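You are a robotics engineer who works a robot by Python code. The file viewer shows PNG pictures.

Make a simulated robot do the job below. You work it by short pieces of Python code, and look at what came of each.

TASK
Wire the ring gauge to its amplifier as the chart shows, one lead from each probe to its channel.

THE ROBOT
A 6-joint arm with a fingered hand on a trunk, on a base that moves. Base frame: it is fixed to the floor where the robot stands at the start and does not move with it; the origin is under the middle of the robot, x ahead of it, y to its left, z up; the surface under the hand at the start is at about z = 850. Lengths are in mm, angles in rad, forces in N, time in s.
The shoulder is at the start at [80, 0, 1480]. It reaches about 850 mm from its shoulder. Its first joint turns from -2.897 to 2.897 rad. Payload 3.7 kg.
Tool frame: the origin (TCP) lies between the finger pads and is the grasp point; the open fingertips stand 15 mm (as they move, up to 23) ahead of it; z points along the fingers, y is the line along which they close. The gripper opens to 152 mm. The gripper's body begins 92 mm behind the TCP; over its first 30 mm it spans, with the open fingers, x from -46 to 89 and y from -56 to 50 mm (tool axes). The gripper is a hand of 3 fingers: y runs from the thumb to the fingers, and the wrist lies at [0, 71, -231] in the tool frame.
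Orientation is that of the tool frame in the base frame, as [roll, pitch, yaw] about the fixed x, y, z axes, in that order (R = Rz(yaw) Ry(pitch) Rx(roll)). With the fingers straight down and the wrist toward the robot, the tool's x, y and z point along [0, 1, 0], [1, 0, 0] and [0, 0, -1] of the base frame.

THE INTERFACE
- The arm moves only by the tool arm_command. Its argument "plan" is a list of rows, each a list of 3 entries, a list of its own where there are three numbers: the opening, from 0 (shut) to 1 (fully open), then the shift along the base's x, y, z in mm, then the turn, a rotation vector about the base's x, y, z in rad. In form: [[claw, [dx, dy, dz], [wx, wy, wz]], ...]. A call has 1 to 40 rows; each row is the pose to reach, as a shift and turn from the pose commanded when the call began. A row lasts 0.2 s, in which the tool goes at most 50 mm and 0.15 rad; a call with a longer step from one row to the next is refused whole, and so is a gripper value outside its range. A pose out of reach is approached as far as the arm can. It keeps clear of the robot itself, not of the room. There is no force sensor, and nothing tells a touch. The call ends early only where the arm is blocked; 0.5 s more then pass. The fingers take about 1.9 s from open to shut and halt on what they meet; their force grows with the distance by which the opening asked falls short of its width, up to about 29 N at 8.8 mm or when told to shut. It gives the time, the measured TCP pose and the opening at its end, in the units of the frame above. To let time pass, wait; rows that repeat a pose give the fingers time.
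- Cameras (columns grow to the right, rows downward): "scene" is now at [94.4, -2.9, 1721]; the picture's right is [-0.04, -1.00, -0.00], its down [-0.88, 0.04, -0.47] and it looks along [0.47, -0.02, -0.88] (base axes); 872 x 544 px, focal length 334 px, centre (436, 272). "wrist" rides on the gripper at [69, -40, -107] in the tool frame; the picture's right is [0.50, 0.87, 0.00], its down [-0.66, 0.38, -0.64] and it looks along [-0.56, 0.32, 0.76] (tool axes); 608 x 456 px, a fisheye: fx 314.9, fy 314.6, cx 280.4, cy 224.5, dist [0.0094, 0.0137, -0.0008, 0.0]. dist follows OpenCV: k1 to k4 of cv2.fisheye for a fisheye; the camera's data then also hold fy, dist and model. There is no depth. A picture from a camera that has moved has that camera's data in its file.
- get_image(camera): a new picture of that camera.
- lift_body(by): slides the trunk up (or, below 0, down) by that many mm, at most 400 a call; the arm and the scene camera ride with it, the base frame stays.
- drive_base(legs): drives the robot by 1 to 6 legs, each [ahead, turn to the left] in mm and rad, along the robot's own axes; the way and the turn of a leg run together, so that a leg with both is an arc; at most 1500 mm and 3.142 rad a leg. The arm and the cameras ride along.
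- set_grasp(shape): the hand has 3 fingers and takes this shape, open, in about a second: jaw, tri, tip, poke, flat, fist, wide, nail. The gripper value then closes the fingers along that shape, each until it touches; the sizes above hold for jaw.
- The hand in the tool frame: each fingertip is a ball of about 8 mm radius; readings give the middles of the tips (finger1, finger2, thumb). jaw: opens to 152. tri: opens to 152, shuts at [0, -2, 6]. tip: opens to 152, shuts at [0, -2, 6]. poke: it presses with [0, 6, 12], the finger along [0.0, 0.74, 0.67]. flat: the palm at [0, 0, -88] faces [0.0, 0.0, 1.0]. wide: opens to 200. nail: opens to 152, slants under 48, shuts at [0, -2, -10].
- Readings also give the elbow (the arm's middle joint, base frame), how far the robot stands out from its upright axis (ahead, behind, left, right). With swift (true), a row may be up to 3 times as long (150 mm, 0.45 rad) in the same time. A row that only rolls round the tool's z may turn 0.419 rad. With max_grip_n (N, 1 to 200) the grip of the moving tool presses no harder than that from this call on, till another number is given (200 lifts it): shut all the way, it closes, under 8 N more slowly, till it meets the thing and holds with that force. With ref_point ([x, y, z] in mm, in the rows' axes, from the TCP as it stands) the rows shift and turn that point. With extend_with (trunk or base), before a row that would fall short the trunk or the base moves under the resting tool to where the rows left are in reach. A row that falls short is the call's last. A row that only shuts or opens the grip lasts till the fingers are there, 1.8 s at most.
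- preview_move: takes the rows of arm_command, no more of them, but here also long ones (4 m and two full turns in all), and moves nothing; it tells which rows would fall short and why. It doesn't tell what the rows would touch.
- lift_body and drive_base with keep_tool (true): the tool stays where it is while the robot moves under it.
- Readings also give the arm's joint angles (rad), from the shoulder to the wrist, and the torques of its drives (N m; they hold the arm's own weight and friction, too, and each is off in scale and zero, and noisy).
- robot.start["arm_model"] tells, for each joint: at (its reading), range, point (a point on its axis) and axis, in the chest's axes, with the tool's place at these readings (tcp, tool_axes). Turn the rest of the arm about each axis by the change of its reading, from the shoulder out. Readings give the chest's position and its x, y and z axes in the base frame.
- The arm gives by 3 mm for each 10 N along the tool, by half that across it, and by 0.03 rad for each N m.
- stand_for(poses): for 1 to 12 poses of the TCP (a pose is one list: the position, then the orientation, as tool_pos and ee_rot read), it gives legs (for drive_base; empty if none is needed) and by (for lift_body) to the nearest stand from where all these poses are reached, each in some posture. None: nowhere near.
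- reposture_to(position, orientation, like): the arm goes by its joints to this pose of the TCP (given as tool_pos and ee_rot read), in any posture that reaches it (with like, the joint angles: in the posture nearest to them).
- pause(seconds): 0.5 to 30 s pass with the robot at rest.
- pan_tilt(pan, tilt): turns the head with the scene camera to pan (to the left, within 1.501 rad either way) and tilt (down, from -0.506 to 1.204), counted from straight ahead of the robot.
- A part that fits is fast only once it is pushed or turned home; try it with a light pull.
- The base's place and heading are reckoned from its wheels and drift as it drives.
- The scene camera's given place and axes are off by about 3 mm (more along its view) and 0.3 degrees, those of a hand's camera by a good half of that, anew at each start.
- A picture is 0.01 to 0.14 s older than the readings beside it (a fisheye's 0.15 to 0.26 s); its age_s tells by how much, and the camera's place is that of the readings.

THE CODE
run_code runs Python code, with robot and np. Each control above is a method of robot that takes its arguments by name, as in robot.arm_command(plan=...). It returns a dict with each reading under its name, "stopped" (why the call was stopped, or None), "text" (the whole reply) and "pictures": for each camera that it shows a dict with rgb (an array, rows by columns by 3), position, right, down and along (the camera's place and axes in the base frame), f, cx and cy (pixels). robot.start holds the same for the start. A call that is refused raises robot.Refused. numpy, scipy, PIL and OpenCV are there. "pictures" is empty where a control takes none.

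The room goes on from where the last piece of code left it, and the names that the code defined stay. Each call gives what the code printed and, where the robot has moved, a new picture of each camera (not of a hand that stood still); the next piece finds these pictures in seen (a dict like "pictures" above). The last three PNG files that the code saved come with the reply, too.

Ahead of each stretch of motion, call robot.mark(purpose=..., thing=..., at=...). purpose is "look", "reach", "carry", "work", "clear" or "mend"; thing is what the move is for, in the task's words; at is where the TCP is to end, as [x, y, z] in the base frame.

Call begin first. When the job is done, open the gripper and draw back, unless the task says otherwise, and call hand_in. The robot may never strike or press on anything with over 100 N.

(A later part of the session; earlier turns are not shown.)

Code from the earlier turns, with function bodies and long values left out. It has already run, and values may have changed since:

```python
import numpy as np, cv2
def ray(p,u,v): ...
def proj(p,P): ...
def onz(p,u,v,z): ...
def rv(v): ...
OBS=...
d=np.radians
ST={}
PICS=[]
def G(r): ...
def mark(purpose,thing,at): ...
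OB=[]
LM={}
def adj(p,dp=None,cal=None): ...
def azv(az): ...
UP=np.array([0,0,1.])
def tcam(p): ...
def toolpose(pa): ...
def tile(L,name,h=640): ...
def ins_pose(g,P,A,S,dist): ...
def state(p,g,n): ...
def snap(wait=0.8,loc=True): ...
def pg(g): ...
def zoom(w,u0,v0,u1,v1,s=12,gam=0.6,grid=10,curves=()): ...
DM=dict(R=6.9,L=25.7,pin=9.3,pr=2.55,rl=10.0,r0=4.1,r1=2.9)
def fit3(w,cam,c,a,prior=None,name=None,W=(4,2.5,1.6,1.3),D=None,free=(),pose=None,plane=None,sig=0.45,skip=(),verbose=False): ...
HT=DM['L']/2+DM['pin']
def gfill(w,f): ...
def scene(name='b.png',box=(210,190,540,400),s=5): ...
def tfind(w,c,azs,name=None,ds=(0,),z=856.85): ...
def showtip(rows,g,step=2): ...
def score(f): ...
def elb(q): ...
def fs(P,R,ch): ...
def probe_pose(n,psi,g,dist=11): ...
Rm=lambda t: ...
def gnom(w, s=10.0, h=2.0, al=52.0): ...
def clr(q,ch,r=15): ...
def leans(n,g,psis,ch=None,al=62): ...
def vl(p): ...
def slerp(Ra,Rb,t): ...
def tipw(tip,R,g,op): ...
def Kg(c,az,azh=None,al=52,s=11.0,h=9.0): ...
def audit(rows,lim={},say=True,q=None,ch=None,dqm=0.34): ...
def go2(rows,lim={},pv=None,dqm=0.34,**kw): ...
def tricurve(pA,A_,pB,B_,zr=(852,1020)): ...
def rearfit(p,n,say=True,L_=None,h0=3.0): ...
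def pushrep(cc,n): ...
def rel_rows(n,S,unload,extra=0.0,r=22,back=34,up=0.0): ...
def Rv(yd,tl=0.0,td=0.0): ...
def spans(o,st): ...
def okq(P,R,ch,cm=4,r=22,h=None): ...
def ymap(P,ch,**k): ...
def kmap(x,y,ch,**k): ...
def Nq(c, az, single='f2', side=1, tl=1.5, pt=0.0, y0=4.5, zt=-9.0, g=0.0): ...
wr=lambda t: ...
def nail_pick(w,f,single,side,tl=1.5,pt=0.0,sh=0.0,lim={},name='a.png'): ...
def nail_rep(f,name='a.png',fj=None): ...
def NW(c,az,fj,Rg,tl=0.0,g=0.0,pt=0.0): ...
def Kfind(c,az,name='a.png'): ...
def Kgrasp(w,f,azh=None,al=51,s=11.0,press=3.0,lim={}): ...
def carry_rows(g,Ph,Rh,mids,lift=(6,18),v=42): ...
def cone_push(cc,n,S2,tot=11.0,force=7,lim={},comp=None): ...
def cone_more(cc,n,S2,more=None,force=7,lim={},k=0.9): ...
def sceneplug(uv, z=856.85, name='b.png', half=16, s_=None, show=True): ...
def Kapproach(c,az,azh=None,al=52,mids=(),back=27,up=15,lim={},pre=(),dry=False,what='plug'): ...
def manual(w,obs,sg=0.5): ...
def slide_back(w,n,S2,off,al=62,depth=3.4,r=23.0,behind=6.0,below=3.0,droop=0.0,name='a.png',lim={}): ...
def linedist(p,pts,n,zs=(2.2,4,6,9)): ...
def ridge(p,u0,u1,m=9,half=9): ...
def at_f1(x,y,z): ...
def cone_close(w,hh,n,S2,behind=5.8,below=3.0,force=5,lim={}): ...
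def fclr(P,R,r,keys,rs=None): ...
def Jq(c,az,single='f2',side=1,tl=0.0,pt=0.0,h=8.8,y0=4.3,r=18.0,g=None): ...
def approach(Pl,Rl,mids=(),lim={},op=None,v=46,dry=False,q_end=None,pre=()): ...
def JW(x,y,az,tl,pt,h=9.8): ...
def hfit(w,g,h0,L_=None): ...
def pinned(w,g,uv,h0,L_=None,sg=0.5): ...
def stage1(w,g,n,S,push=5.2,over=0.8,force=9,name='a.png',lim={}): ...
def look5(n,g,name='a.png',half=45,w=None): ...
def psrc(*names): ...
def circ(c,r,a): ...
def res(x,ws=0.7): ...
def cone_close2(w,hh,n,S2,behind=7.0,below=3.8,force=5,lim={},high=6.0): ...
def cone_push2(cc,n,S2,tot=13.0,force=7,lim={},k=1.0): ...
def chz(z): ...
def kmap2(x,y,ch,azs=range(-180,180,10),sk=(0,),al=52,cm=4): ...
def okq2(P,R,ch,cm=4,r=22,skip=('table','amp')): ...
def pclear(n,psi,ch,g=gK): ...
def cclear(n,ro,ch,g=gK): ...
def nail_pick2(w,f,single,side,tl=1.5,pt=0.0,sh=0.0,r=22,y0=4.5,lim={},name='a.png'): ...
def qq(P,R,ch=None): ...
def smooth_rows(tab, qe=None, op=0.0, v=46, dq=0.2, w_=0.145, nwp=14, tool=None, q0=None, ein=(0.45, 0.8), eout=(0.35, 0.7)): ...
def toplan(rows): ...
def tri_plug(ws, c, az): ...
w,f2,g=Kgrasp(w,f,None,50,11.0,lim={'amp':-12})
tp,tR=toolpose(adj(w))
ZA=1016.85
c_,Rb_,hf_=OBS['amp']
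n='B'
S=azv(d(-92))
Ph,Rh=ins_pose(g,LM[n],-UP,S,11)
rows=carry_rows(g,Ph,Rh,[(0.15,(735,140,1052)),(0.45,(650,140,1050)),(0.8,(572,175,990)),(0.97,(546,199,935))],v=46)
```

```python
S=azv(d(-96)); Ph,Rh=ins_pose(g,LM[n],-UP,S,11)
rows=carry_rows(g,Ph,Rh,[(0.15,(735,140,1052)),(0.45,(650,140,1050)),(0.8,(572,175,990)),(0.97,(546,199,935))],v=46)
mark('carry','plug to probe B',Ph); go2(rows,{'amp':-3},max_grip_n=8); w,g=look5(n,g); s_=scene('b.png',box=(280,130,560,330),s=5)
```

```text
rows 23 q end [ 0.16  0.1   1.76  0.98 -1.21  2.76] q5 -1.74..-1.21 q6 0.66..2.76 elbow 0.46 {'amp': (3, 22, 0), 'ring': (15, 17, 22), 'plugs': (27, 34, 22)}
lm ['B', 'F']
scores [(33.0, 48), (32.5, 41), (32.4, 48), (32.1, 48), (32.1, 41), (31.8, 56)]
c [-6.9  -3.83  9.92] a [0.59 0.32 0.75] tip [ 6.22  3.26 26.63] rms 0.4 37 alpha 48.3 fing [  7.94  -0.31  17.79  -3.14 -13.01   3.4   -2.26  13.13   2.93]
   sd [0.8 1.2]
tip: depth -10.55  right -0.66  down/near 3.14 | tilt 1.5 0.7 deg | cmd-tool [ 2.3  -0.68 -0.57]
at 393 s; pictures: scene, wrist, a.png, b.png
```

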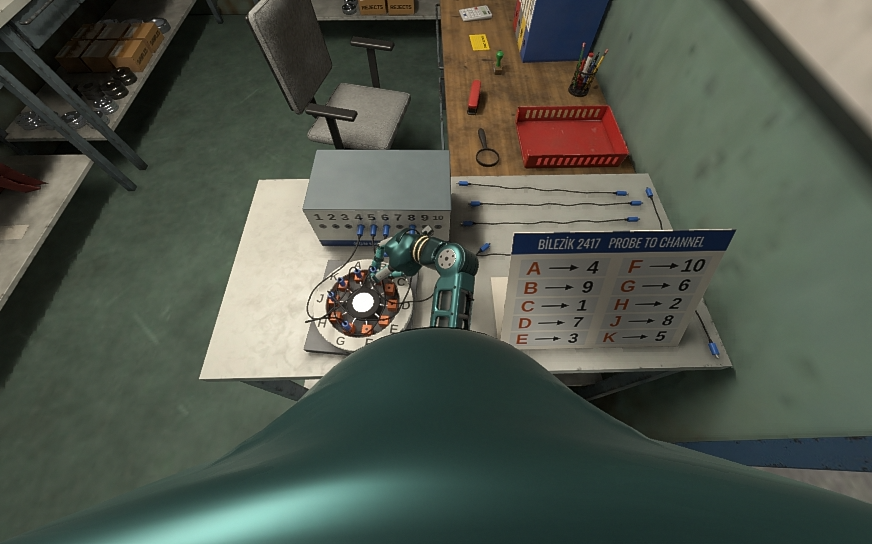

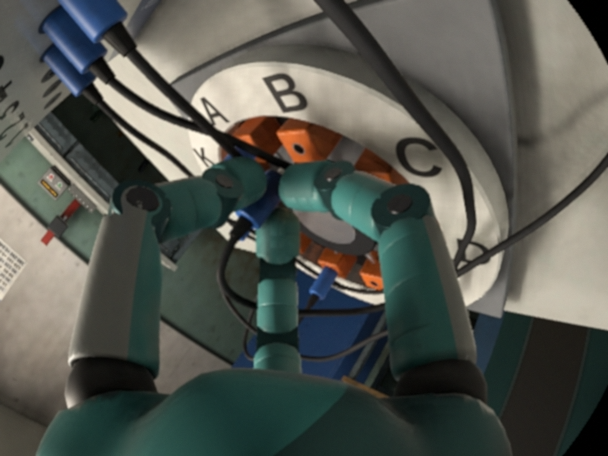

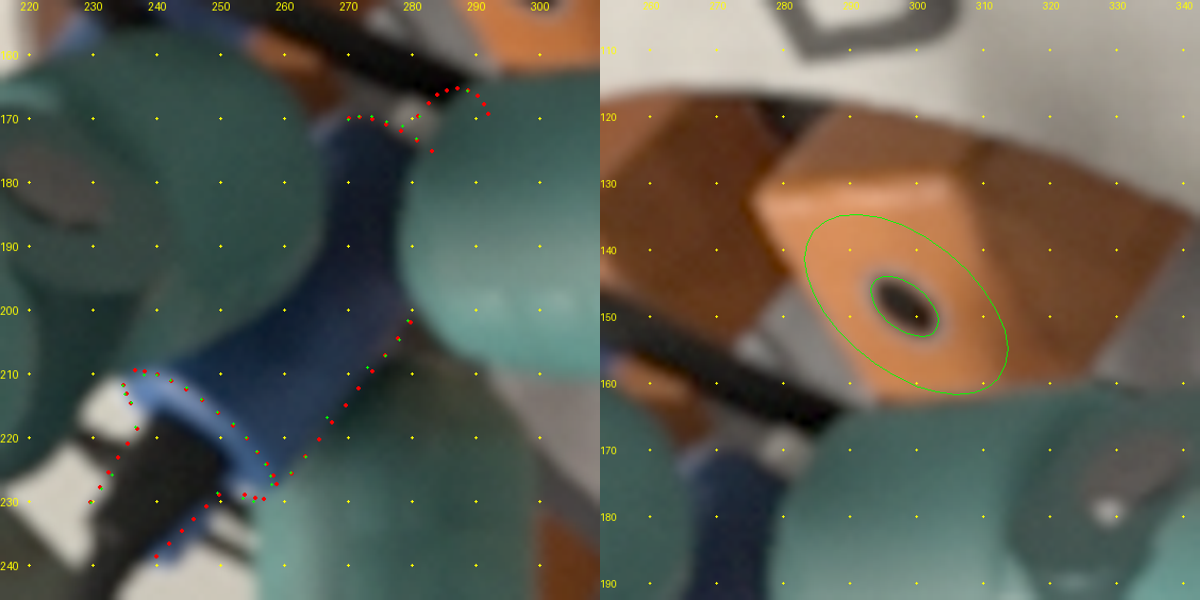

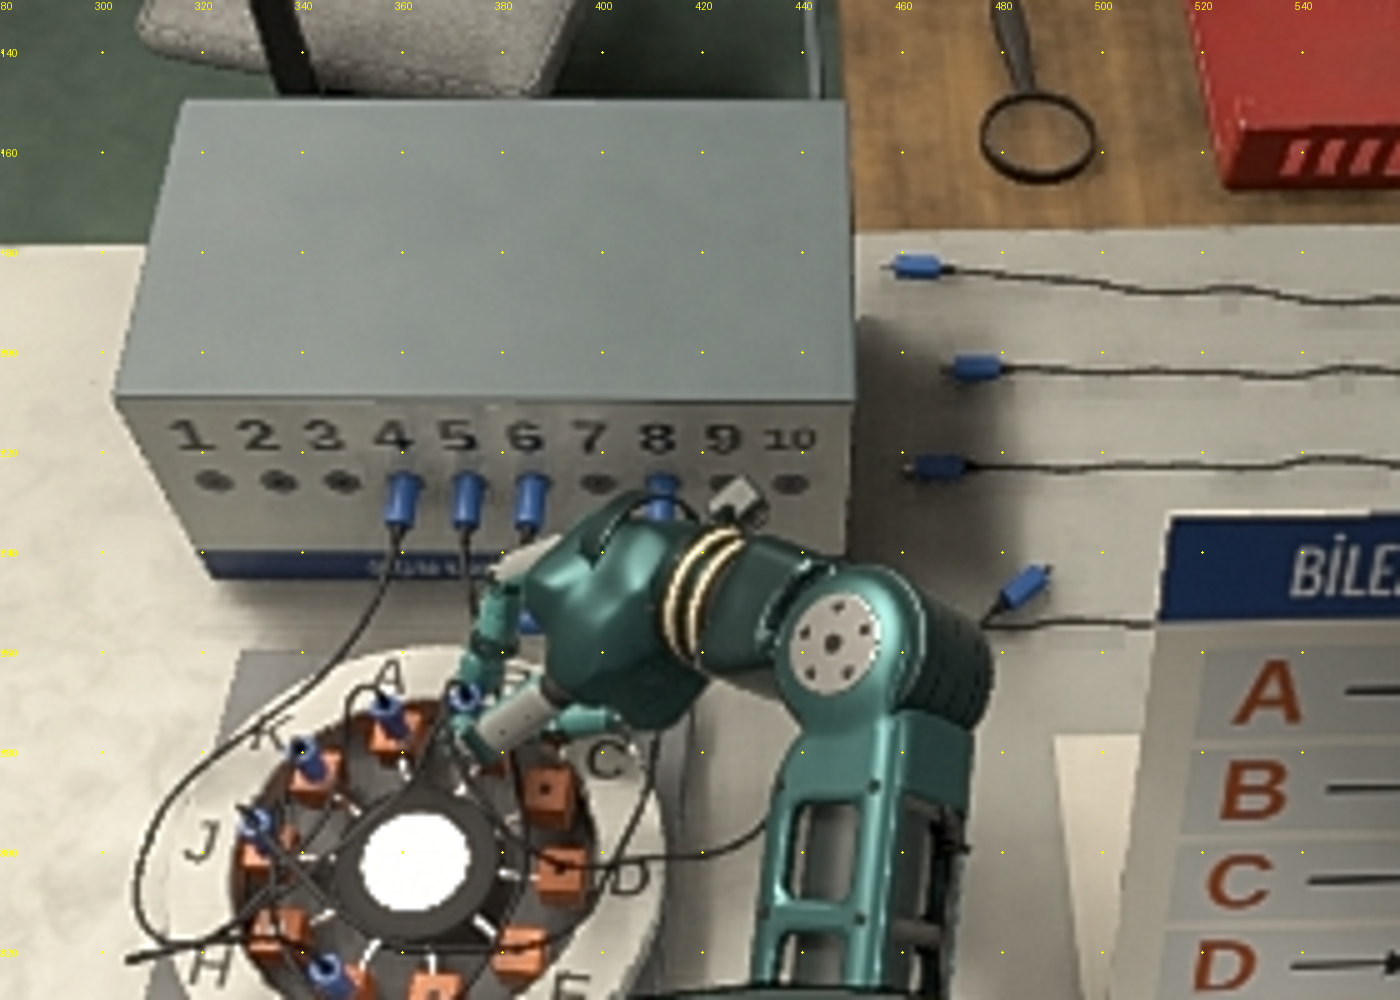

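```python
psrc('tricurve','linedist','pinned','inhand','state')
zoom(w,180,100,340,220,s=8,gam=0.42).save('a.png')
SS=[p for p in PICS if p['rgb'].shape[0]==544]; print(len(SS))
ims=[zoom(p,355,235,405,310,s=9,gam=0.8) for p in (SS[-6],SS[-4],SS[-1])]; tile(ims,'b.png',h=675)
```

```text
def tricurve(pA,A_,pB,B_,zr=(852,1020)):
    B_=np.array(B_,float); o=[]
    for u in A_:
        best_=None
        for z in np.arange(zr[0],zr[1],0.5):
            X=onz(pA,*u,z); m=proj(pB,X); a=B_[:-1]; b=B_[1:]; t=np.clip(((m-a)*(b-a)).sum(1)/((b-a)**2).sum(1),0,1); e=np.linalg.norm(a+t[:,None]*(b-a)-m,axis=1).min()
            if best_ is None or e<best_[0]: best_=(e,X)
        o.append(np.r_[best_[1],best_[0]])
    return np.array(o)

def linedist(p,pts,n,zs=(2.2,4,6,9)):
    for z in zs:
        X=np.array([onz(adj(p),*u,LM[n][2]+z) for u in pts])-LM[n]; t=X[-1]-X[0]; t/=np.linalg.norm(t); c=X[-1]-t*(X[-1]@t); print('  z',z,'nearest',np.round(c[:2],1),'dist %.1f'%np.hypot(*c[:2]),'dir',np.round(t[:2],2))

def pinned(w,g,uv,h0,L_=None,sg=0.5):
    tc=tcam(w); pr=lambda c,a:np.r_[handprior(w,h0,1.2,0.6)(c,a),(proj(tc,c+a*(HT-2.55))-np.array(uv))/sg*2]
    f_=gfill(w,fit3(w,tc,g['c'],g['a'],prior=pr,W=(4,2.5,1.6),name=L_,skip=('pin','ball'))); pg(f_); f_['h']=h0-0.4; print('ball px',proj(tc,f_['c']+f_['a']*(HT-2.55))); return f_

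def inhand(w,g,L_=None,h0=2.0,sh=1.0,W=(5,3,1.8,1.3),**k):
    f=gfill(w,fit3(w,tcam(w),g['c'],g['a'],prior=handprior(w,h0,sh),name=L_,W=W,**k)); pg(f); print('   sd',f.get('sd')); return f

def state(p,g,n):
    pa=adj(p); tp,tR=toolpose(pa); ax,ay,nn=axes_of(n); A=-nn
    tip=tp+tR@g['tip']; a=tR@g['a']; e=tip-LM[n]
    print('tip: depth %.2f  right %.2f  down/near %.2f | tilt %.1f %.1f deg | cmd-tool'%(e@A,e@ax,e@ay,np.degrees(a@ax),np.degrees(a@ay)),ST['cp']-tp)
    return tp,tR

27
at 393 s; pictures: a.png, b.png
```

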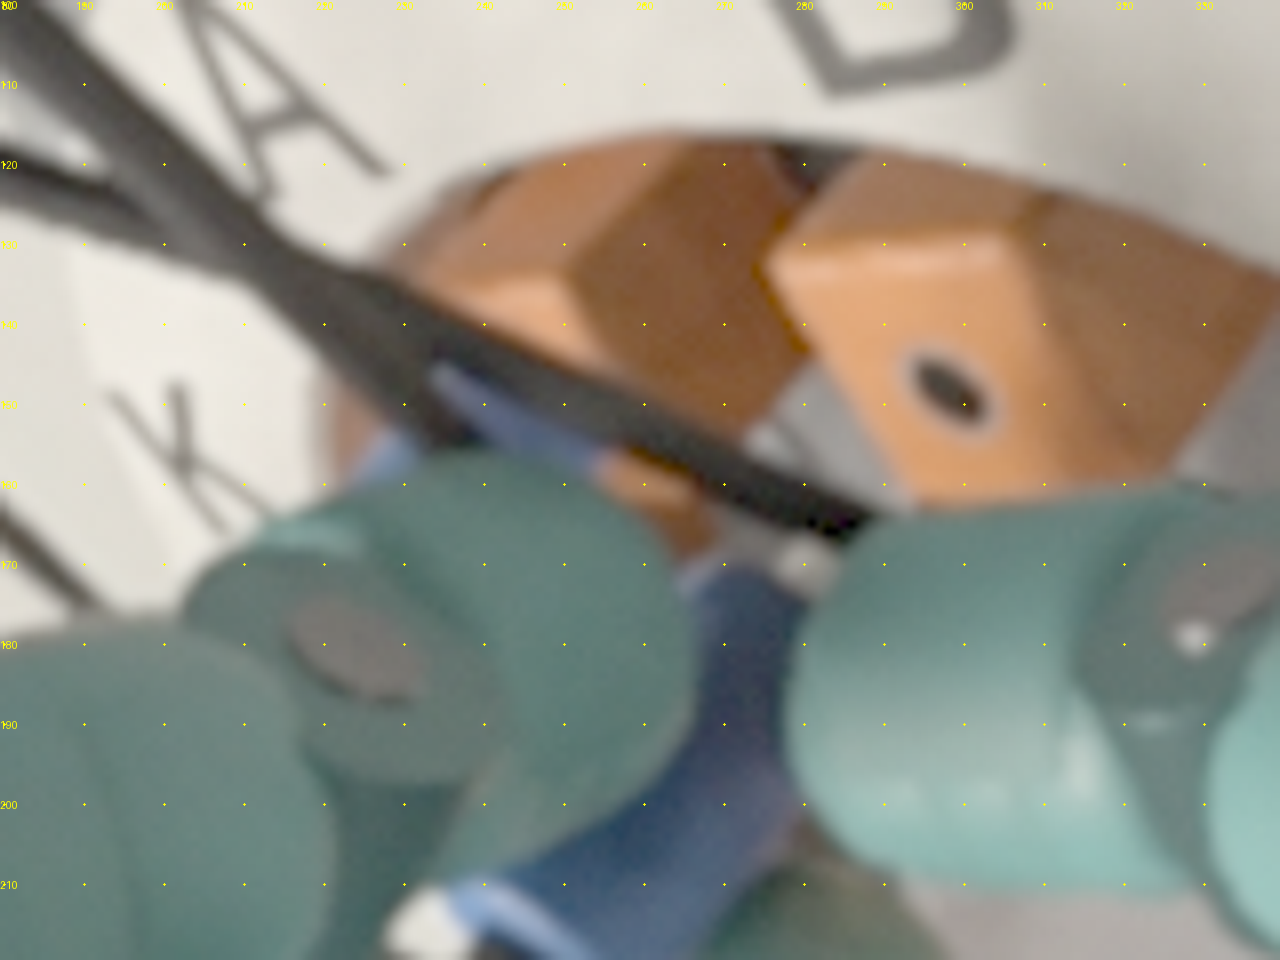

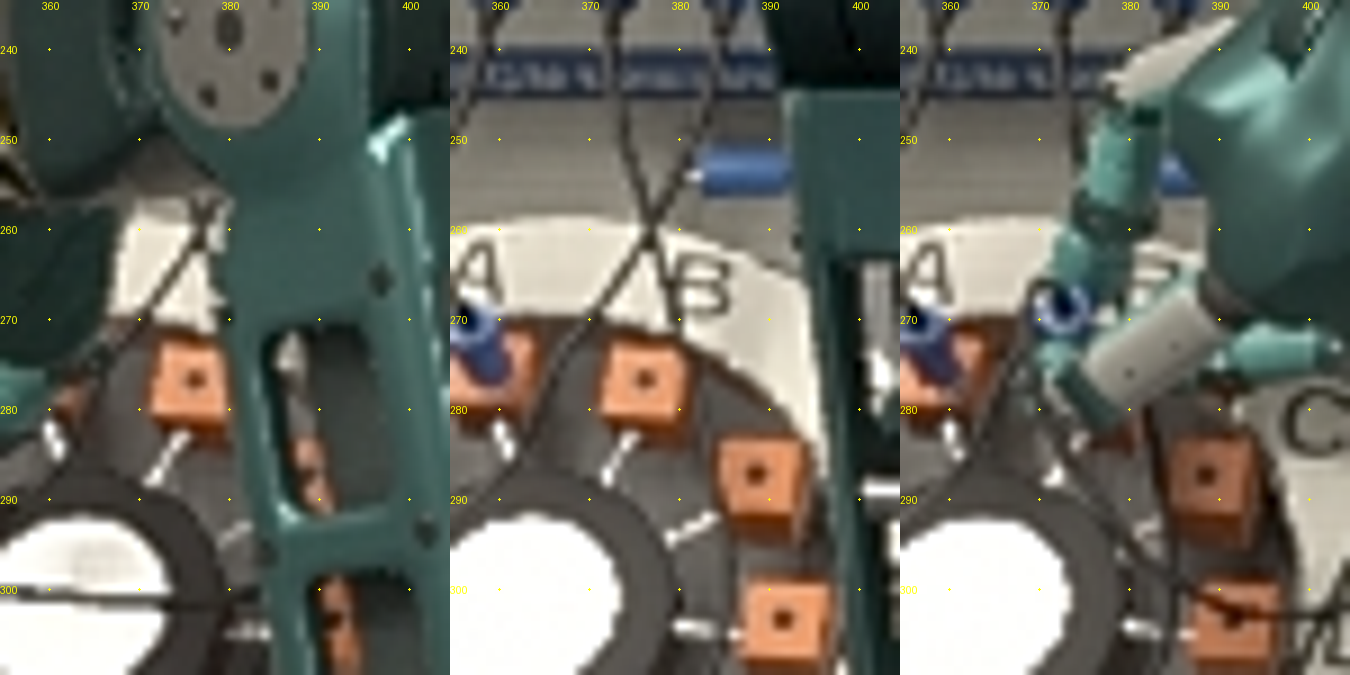

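```python
sp=SS[-4]; print('B in scene',proj(sp,LM['B']),'C',proj(sp,LM['C']),'D',proj(sp,LM['D']))
dv=proj(sp,LM['B'])-np.array([376.2,276.6])
cur=np.array([(372.6,240),(373.6,250),(376.3,260),(379.3,270),(381.7,281),(383.5,292),(384.2,303)])+dv
T_=tricurve(adj(w),[(190,124),(215,132.5),(240,143),(262,154),(284,164.3)],sp,cur); print(np.round(T_,1)); print(np.round(T_[:,:3]-LM['B'],1))
for (u,v),wd in (((262,154),7.0),((284,164.3),7.2)): 
    r1=ray(adj(w),u,v); print('by width',np.round(np.asarray(adj(w)['position'])+r1*4.4*315/wd-LM['B'],1))
tp,tR=toolpose(adj(w)); print('fingers',np.round(w['tips']@tR.T+tp-LM['B'],1),'cam',adj(w)['position']-LM['B'])
```

```text
B in scene [376.15 277.17] C [388.61 287.58] D [391.5  303.68]
[[589.  201.9 932.    0.2]
 [579.4 198.8 927.5   0.1]
 [568.9 196.5 923.    0. ]
 [558.9 194.2 919.5   0.2]
 [549.1 191.  916.    0.1]]
[[ 45.5  -0.1  35.8]
 [ 35.9  -3.1  31.3]
 [ 25.5  -5.4  26.8]
 [ 15.5  -7.8  23.3]
 [  5.6 -11.   19.8]]
by width [-2.3 41.7 -6.3]
by width [-13.2  30.1  -6.8]
fingers [[ -5.2 -16.6  25.5]
 [-16.1  -0.7  36.3]
 [  9.9  -3.   35.2]] cam [  55.92 -120.81   90.7 ]
at 393 s; pictures: none, as the robot has not moved
```

```python
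wg=[p for p in PICS if p['rgb'].shape[0]==456 and abs(p['tcp'][2]-1027.7)<1][-1]
tile([zoom(wg,262,156,302,196,s=16,gam=0.6,grid=5),zoom(w,262,156,302,196,s=16,gam=0.33,grid=5)],'a.png',h=640)
tp_,tR_=toolpose(adj(wg)); g0=gfill(wg,dict(c=tR_.T@(f2['c']-tp_),a=tR_.T@f2['a'])); print('ball at grasp',proj(tcam(wg),g0['c']+g0['a']*(HT-2.55)),g0['tip'],wg['tips'].ravel(),w['tips'].ravel())
L_=[]; gp=pinned(w,g0,(284.5,170.3),3.7,L_); state(w,gp,n); tile(L_,'b.png',h=500)
```

```text
ball at grasp [284.85 170.84] [ 5.89  2.15 25.91] [  6.6   3.7   1.7 -12.2   7.2   4.    0.2 -14.9   4.5] [  9.1   5.6   4.  -12.9   7.8   5.5   0.1 -14.9   6.1]
c [-7.35 -4.27 10.19] a [0.57 0.29 0.77] tip [ 5.31  2.31 27.46] rms 0.59 47 alpha 50.4 fing [  7.42  -0.53  18.73  -3.2  -13.14   3.93  -2.07  13.     3.48]
ball px [284.52 170.29]
tip: depth -10.73  right -2.11  down/near 2.62 | tilt -0.6 -0.1 deg | cmd-tool [ 2.3  -0.68 -0.57]
at 393 s; pictures: a.png, b.png
```

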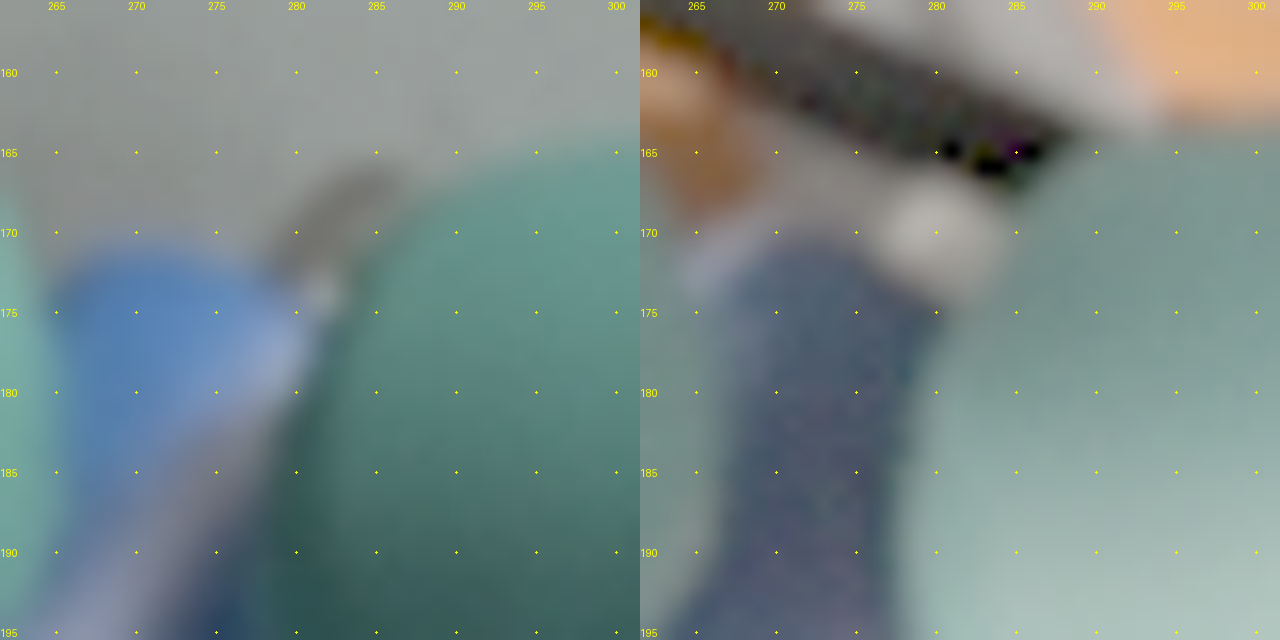

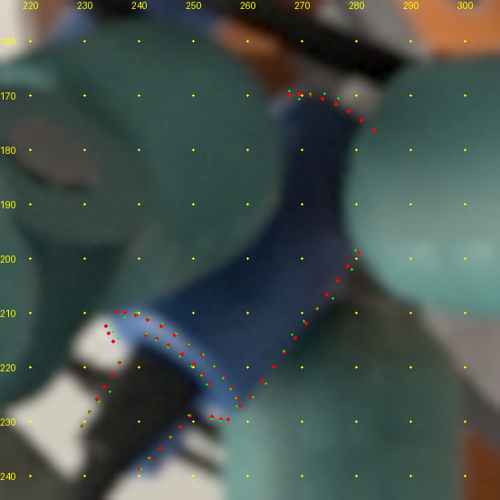

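```python
g=pinned(w,gp,(284.2,170.1),3.7); w,gg,off=stage1(w,g,n,S,push=5.6)
```

```text
c [-7.35 -4.36 10.21] a [0.56 0.29 0.77] tip [ 5.31  2.13 27.52] rms 0.61 46 alpha 50.6 fing [  7.38  -0.63  18.8   -3.25 -13.21   3.97  -2.03  12.92   3.52]
ball px [284.22 170.08]
ray [-0.38  0.78 -0.5 ] turn [-0.8  0.3  0.1]
rows 6 q end [ 0.15  0.1   1.7   0.99 -1.18  2.71] q5 -1.21..-1.18 q6 2.71..2.73 elbow 0.49 {'amp': (25, 34, 0), 'gauge': (21, 17, 5), 'ring': (-3, 17, 5), 'plugs': (14, 34, 5)}
lm [] force [3.3  0.03 0.16] lag [-0.11  0.67  1.16]
c [-7.35 -4.36 10.21] a [0.56 0.29 0.77] tip [ 5.31  2.13 27.52] rms 9 0 alpha 50.6 fing [  2.23  -0.28  16.46  -3.9  -10.19   6.37  -2.44  10.66   5.94]
slip 0.0
tip: depth 7.68  right -1.25  down/near -0.88 | tilt 0.1 -0.1 deg | cmd-tool [ 1.14 -1.35 -0.46]
at 396 s; pictures: scene, wrist, a.png
```

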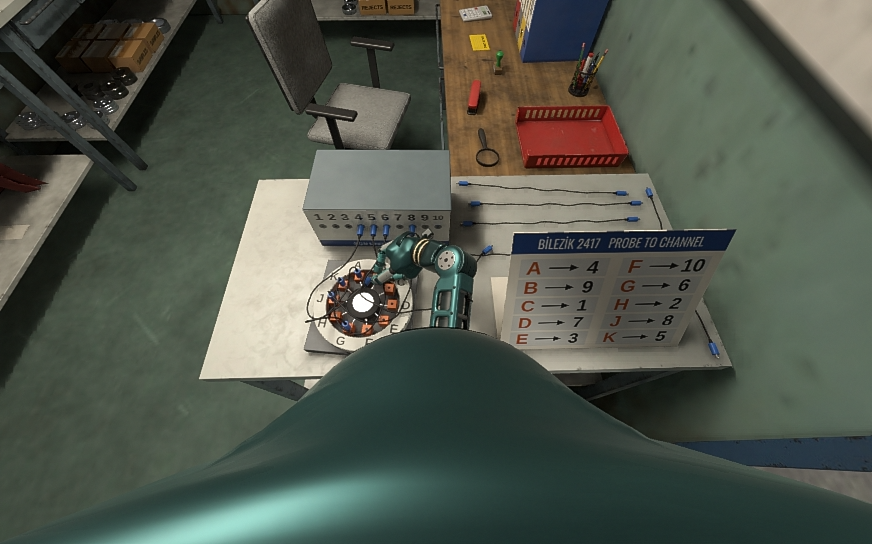

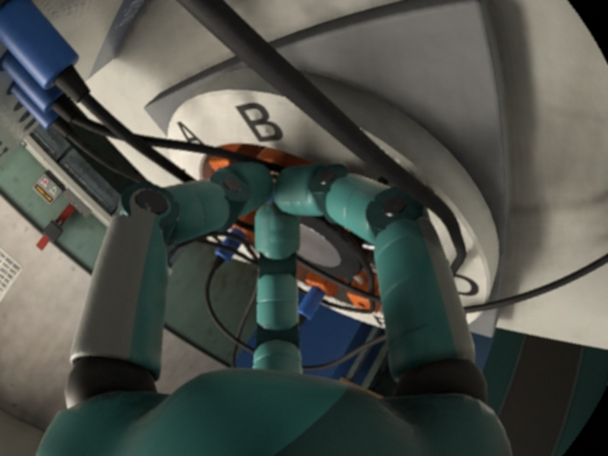

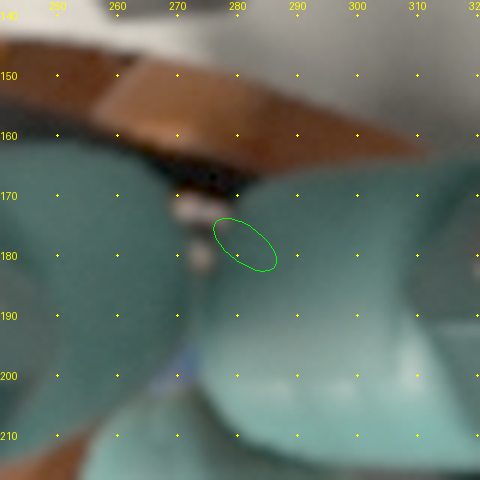

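```python
w=snap(); s_=scene('b.png',box=(310,225,440,350),s=10)
cv=[(proj(adj(w),circ(LM[k]+UP*DM['L'],6.85,UP)),(0,255,0)) for k in 'AKJG']
zoom(w,150,110,400,380,s=5,gam=0.5,grid=20,curves=cv).save('a.png'); print(w['tips'])
```

```text
[[  4.8   2.9   1.5]
 [-10.2   5.9   3.4]
 [  0.4 -12.1   4.3]]
at 396 s; pictures: b.png, a.png
```

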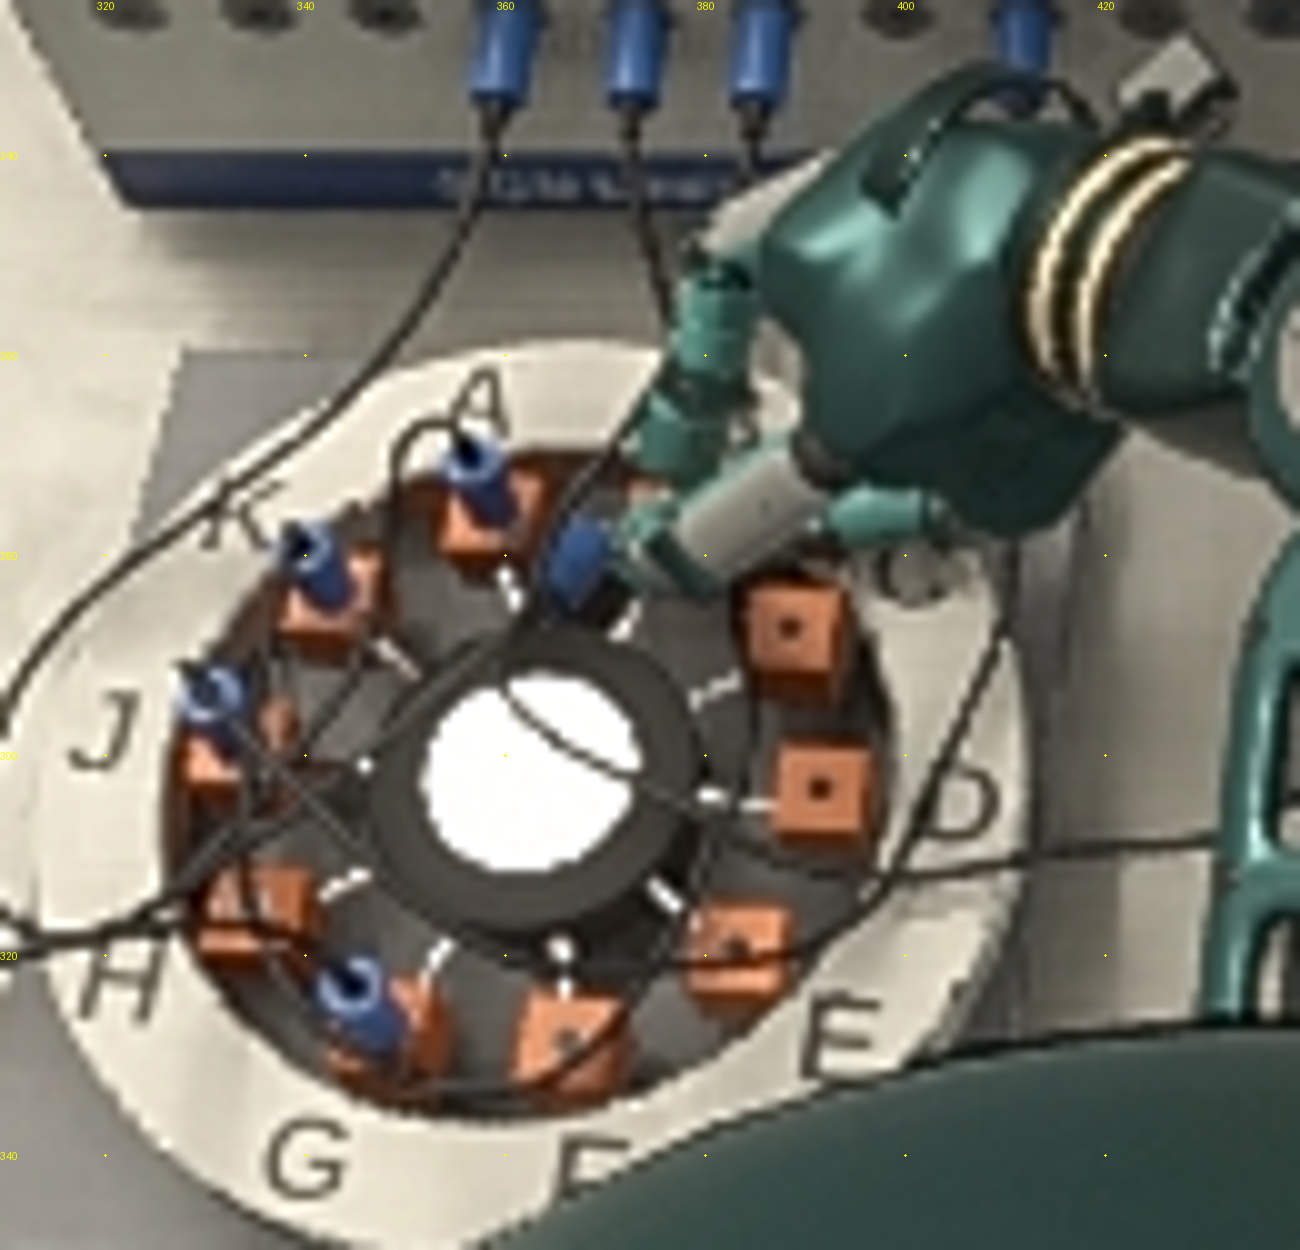

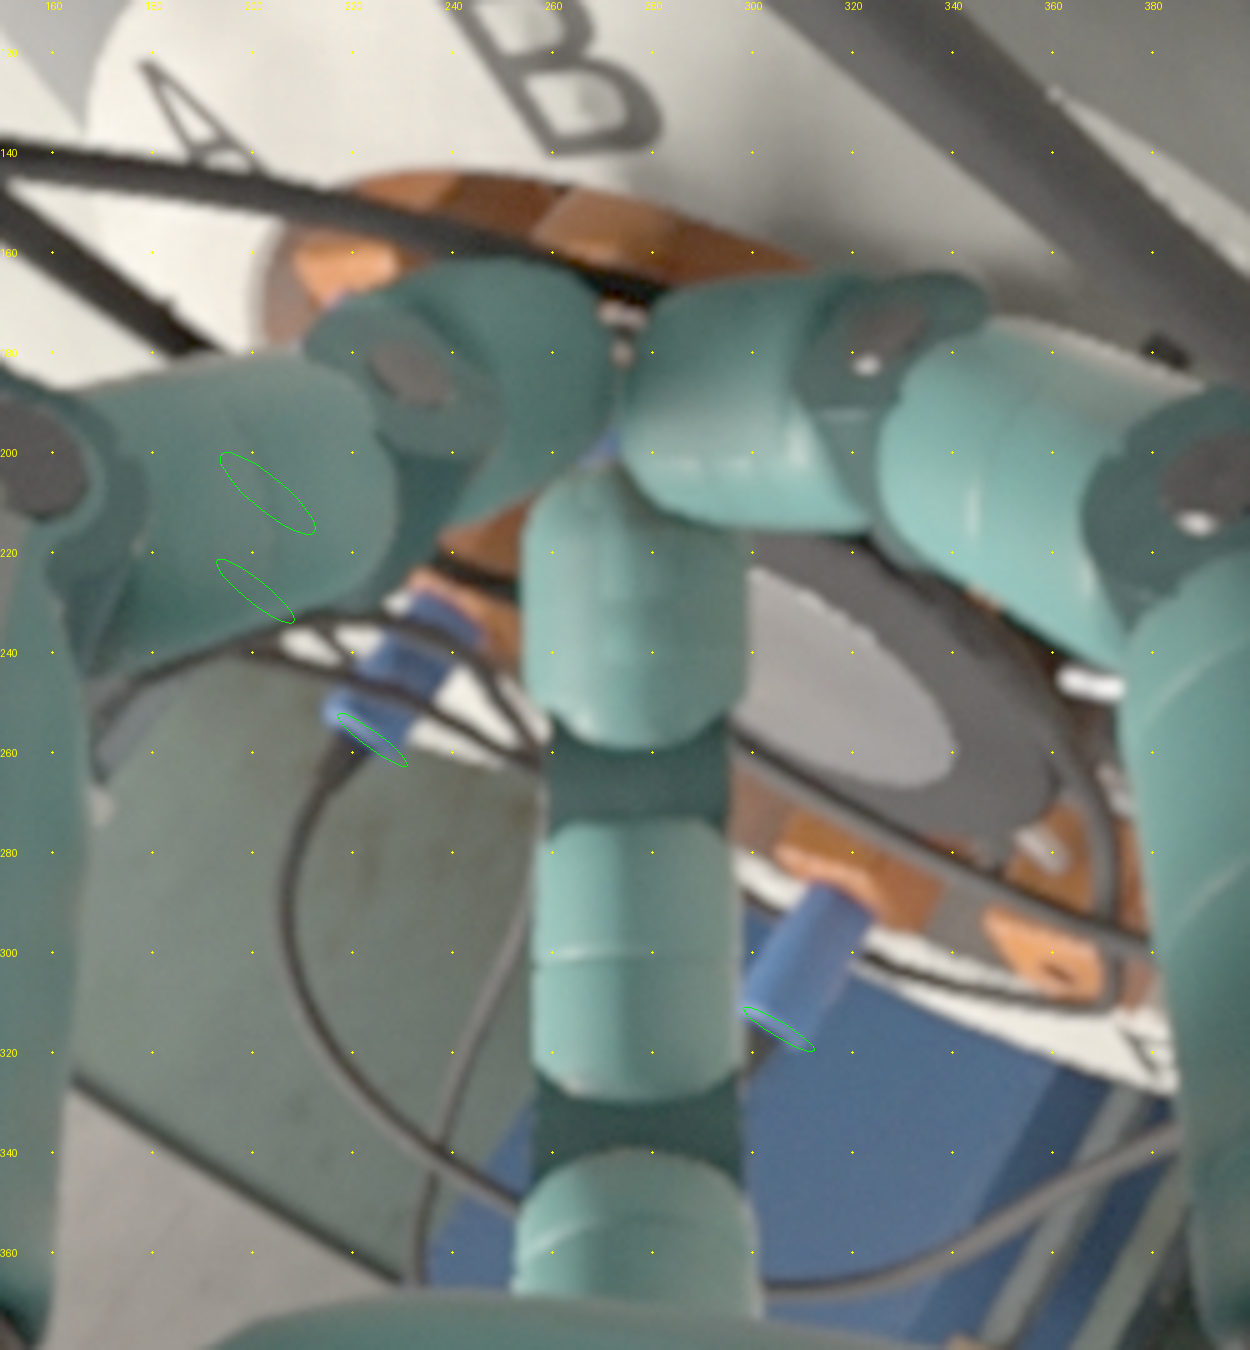

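```python
Pa,Ra=ST['cp'].copy(),ST['cR'].copy(); z=Ra[:,2]; ax_=np.cross(z,-UP); ax_/=np.linalg.norm(ax_)
mark('mend','plug that slipped at probe B',Pa+UP*45-z*15)
rows=[(Pa+UP*5-z*2,Ra,G(13)),(Pa+UP*16-z*6,rv(ax_*0.08)@Ra,G(19)),(Pa+UP*30-z*10,rv(ax_*0.2)@Ra,G(24)),(Pa+UP*38-z*12,rv(ax_*0.3)@Ra,G(26))]
go2(rows,{'ring':-5,'plugs':0},max_grip_n=12); w=snap(); s_=scene('b.png',box=(330,235,430,335),s=12)
m=proj(adj(w),LM['B']); zoom(w,m[0]-90,m[1]-50,m[0]+90,m[1]+130,s=7,gam=0.5,grid=20).save('a.png'); print([o[1] for o in OB if o[0] is w])
```

```text
rows 4 q end [ 0.01  0.16  1.97  0.58 -1.4   2.95] q5 -1.40..-1.20 q6 2.73..2.95 elbow 0.49 {'amp': (27, 34, 0), 'gauge': (28, 17, 0), 'ring': (4, 17, 0), 'plugs': (19, 34, 0)}
['B', 'F']
at 397 s; pictures: scene, wrist, b.png, a.png
```

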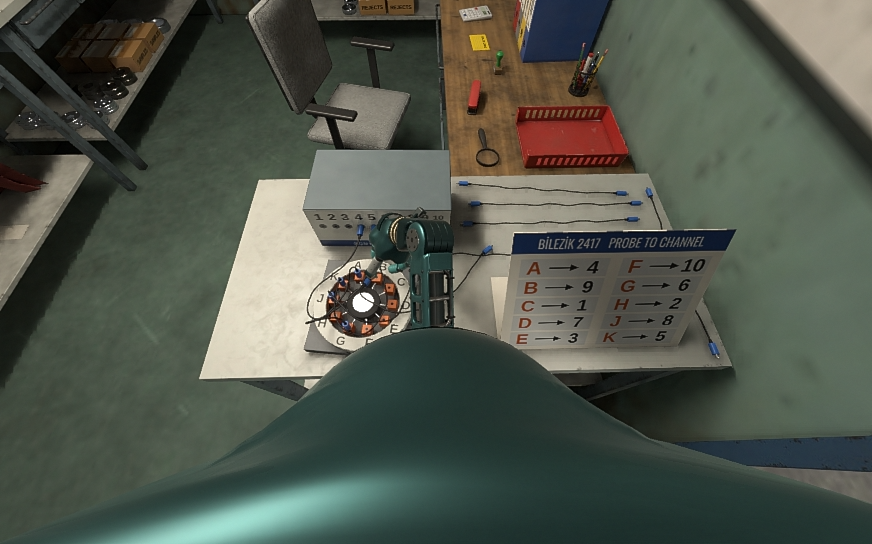

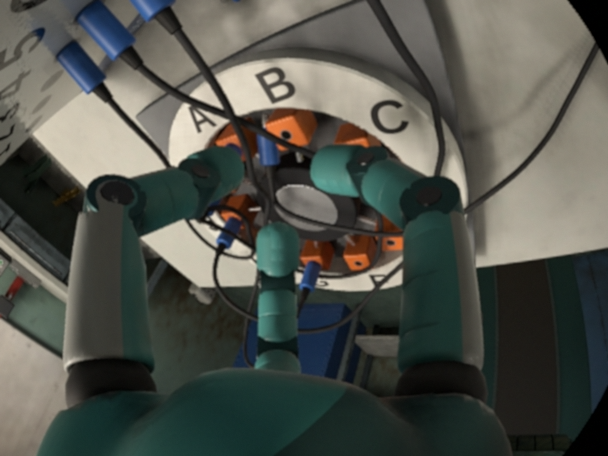

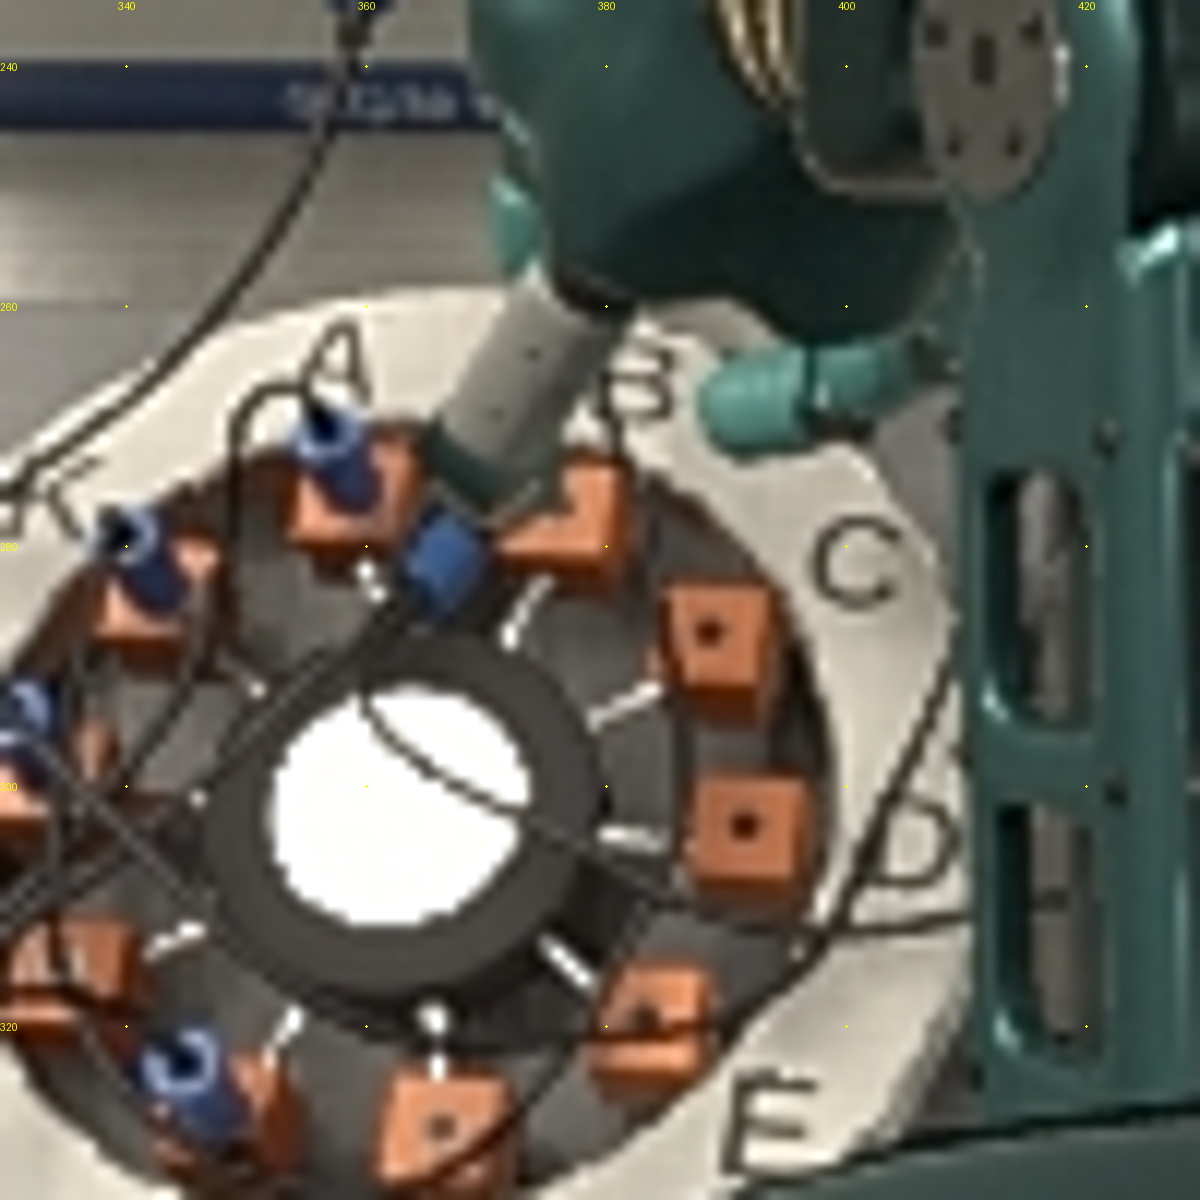

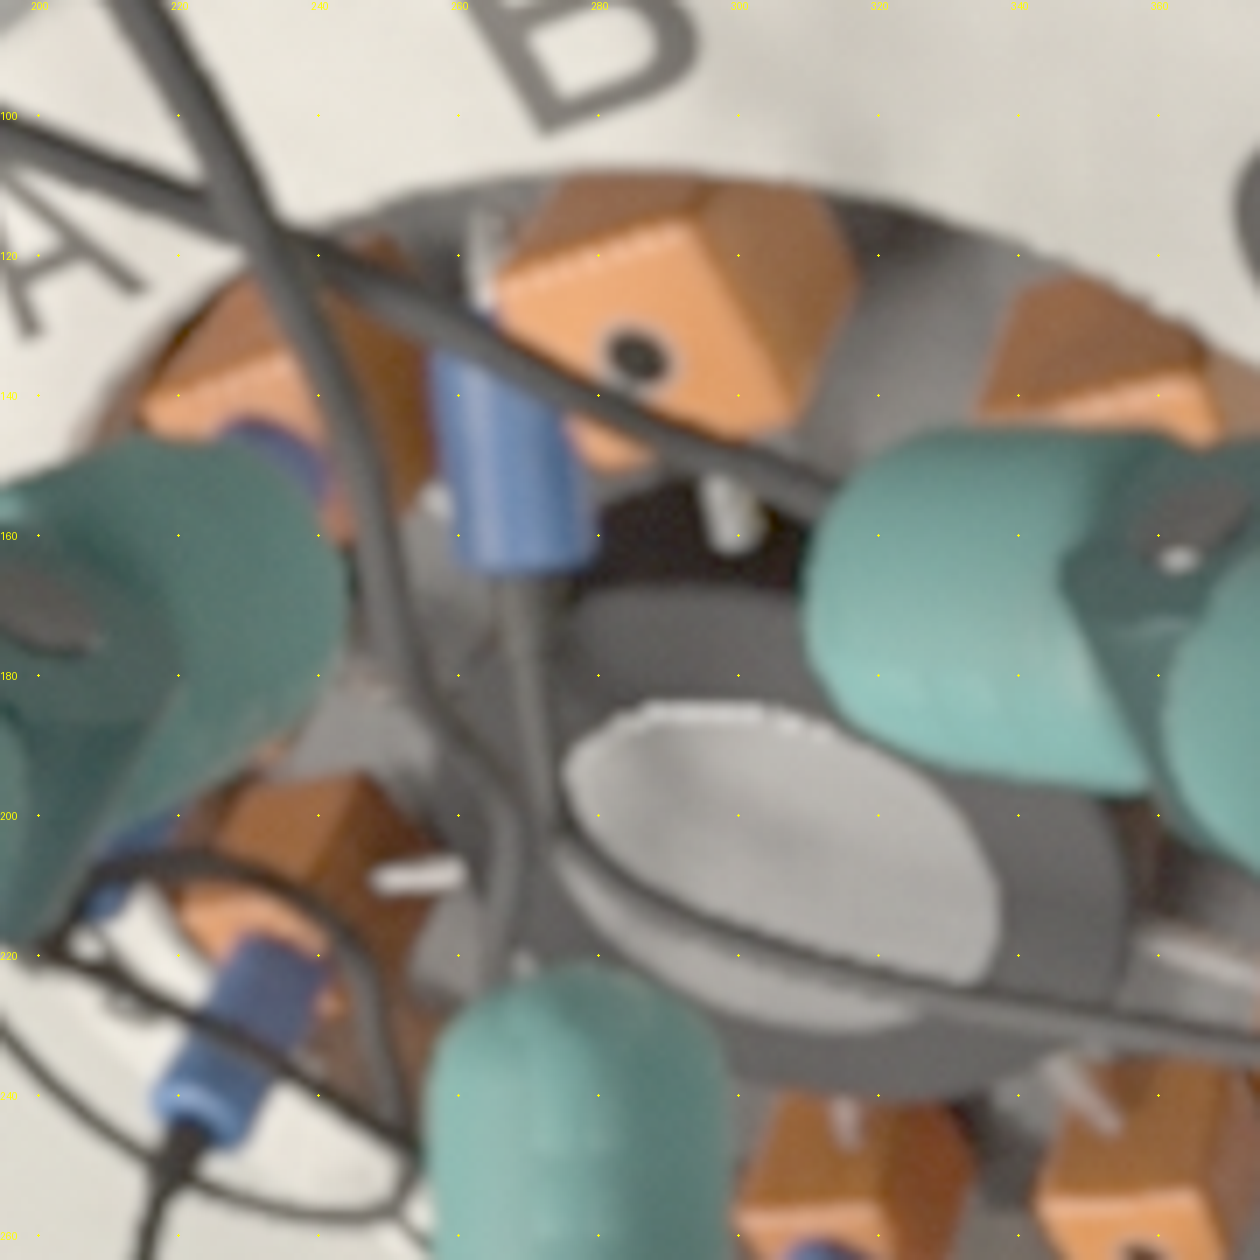

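```python
pa=adj(w); s2=SS[-1] if False else [p for p in PICS if p['rgb'].shape[0]==544][-2]
dvs=proj(s_,LM['C'])-np.array([388.1,286.7]); print('dv',dvs, proj(s_,LM['D'])-[391.1,302.8])
def tri2(pA,uA,pB,uB):
    a0,b0=np.asarray(pA['position'],float),np.asarray(pB['position'],float); ra,rb=ray(pA,*uA),ray(pB,*uB); t=np.linalg.lstsq(np.stack([ra,-rb],1),b0-a0,rcond=None)[0]
    return a0+ra*t[0],np.linalg.norm(a0+ra*t[0]-b0-rb*t[1])
c0,e=tri2(pa,(267.5,147),s_,np.array([367.0,280.0])+dvs); print(c0,e)
o=[]
for el in (-10,-25,-40,-55):
    for az in (-40,-25,-10):
        a0=azv(d(az))*np.cos(d(el))+UP*np.sin(d(el)); o.append(fit3(w,pa,c0,a0,prior=lambda c,a:np.r_[(c-c0)/2.0,(a-a0)/0.3],pose=toolpose(pa),W=(5,3,1.8)))
o.sort(key=score,reverse=True)
for x in o[:5]: print(round(score(x),1),x['c'],x['a'],'az %.0f el %.0f'%(np.degrees(np.arctan2(x['a'][1],x['a'][0])),np.degrees(np.arcsin(x['a'][2]))),x['rms'])
L_=[]; fp=fit3(w,pa,o[0]['c'],o[0]['a'],prior=lambda c,a:(c-c0)/2.0,pose=toolpose(pa),W=(2,1.4),name=L_); tile(L_,'a.png',h=600); print(fp,'tip',fp['c']+fp['a']*HT,'rear',fp['c']-fp['a']*12.85)
cs=np.array([(363.5,286),(361,289),(359.5,292.5),(362,296),(367,299.5),(373,301.7),(380,305.5),(387,309.5),(393,311.5),(400,311.7),(410,310.6)])+dvs
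print(np.round(tricurve(pa,[(269,170),(270,185),(272,200),(280,209),(295,217),(315,223),(340,228),(370,233)],s_,cs,zr=(870,960)),1))
```

```text
dv [0.56 0.87] [0.45 0.88]
[538.61 224.85 889.68] 0.833525282887046
40.5 [539.28 224.66 888.02] [ 0.78 -0.28 -0.57] az -20 el -35 0.41
40.3 [539.88 224.31 887.81] [ 0.81 -0.36 -0.45] az -24 el -27 0.3
40.2 [539.07 224.65 888.4 ] [ 0.76 -0.24 -0.61] az -17 el -37 0.44
40.0 [539.23 224.64 888.15] [ 0.77 -0.26 -0.58] az -19 el -36 0.4
39.9 [539.22 224.59 888.24] [ 0.77 -0.26 -0.59] az -18 el -36 0.39
{'c': array([539.32, 224.6 , 888.04]), 'a': array([ 0.78, -0.28, -0.56]), 'n': 44, 'inl': 41.01001033166725, 'rms': 0.34, 'az': -19.670628394268924, 'sd': array([1.8, 5.2])} tip [556.76 218.37 875.44] rear [529.32 228.18 895.27]
[[519.5 242.2 884.5   1.5]
 [514.2 240.  896.5   1.8]
 [508.7 237.5 907.5   1.8]
 [501.8 234.1 911.    0. ]
 [488.5 231.7 907.5   0. ]
 [478.9 220.3 908.    0.1]
 [470.3 204.1 909.5   0.1]
 [458.9 186.3 909.    0.1]]
at 397 s; pictures: a.png
```

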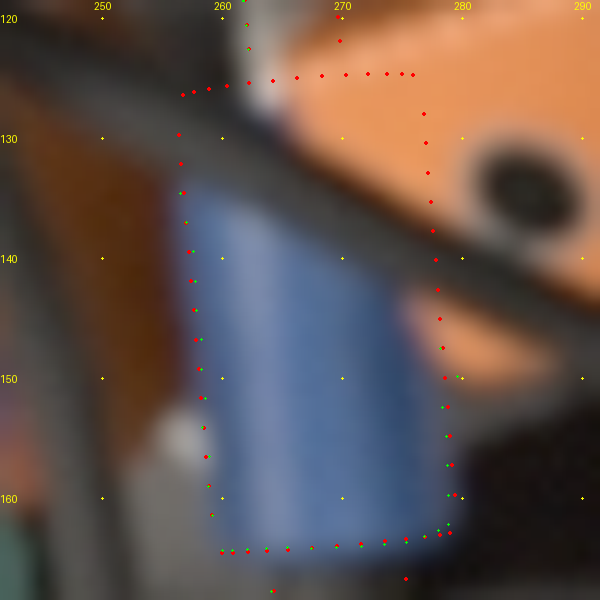

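```python
Dc,e=tri2(pa,(306,207.5),s_,np.array([362.4,301.3])+dvs); print('disc',Dc,e)
for z in (885,890,895,900,905):
    X=np.array([onz(pa,u,v,z) for u,v in ((275.5,193),(290,184.3),(310,185),(330,197),(337.5,213),(330,226),(312,231),(290,224),(277,209))]); A_=np.c_[2*X[:,:2],np.ones(len(X))]; s=np.linalg.lstsq(A_,(X[:,:2]**2).sum(1),rcond=None)[0]; print(z,'centre',s[:2],'R',np.sqrt(s[2]+s[:2]@s[:2]))
print('ring centre',np.mean([LM[k] for k in 'ABCDEFGHJK'],0))
zoom(w,220,140,400,300,s=8,gam=0.5,grid=10).save('a.png')
zoom(s_,340,262,410,330,s=18,gam=0.5,grid=5).save('b.png')
```

```text
disc [481.   232.73 890.66] 0.40829321258976536
885 centre [475.66 239.21] R 26.5790064711082
890 centre [479.57 234.75] R 25.75556461945873
895 centre [483.48 230.3 ] R 24.932122767814807
900 centre [487.39 225.84] R 24.108680916162506
905 centre [491.3  221.39] R 23.285239064518436
ring centre [481.1  233.55 896.25]
at 397 s; pictures: a.png, b.png
```

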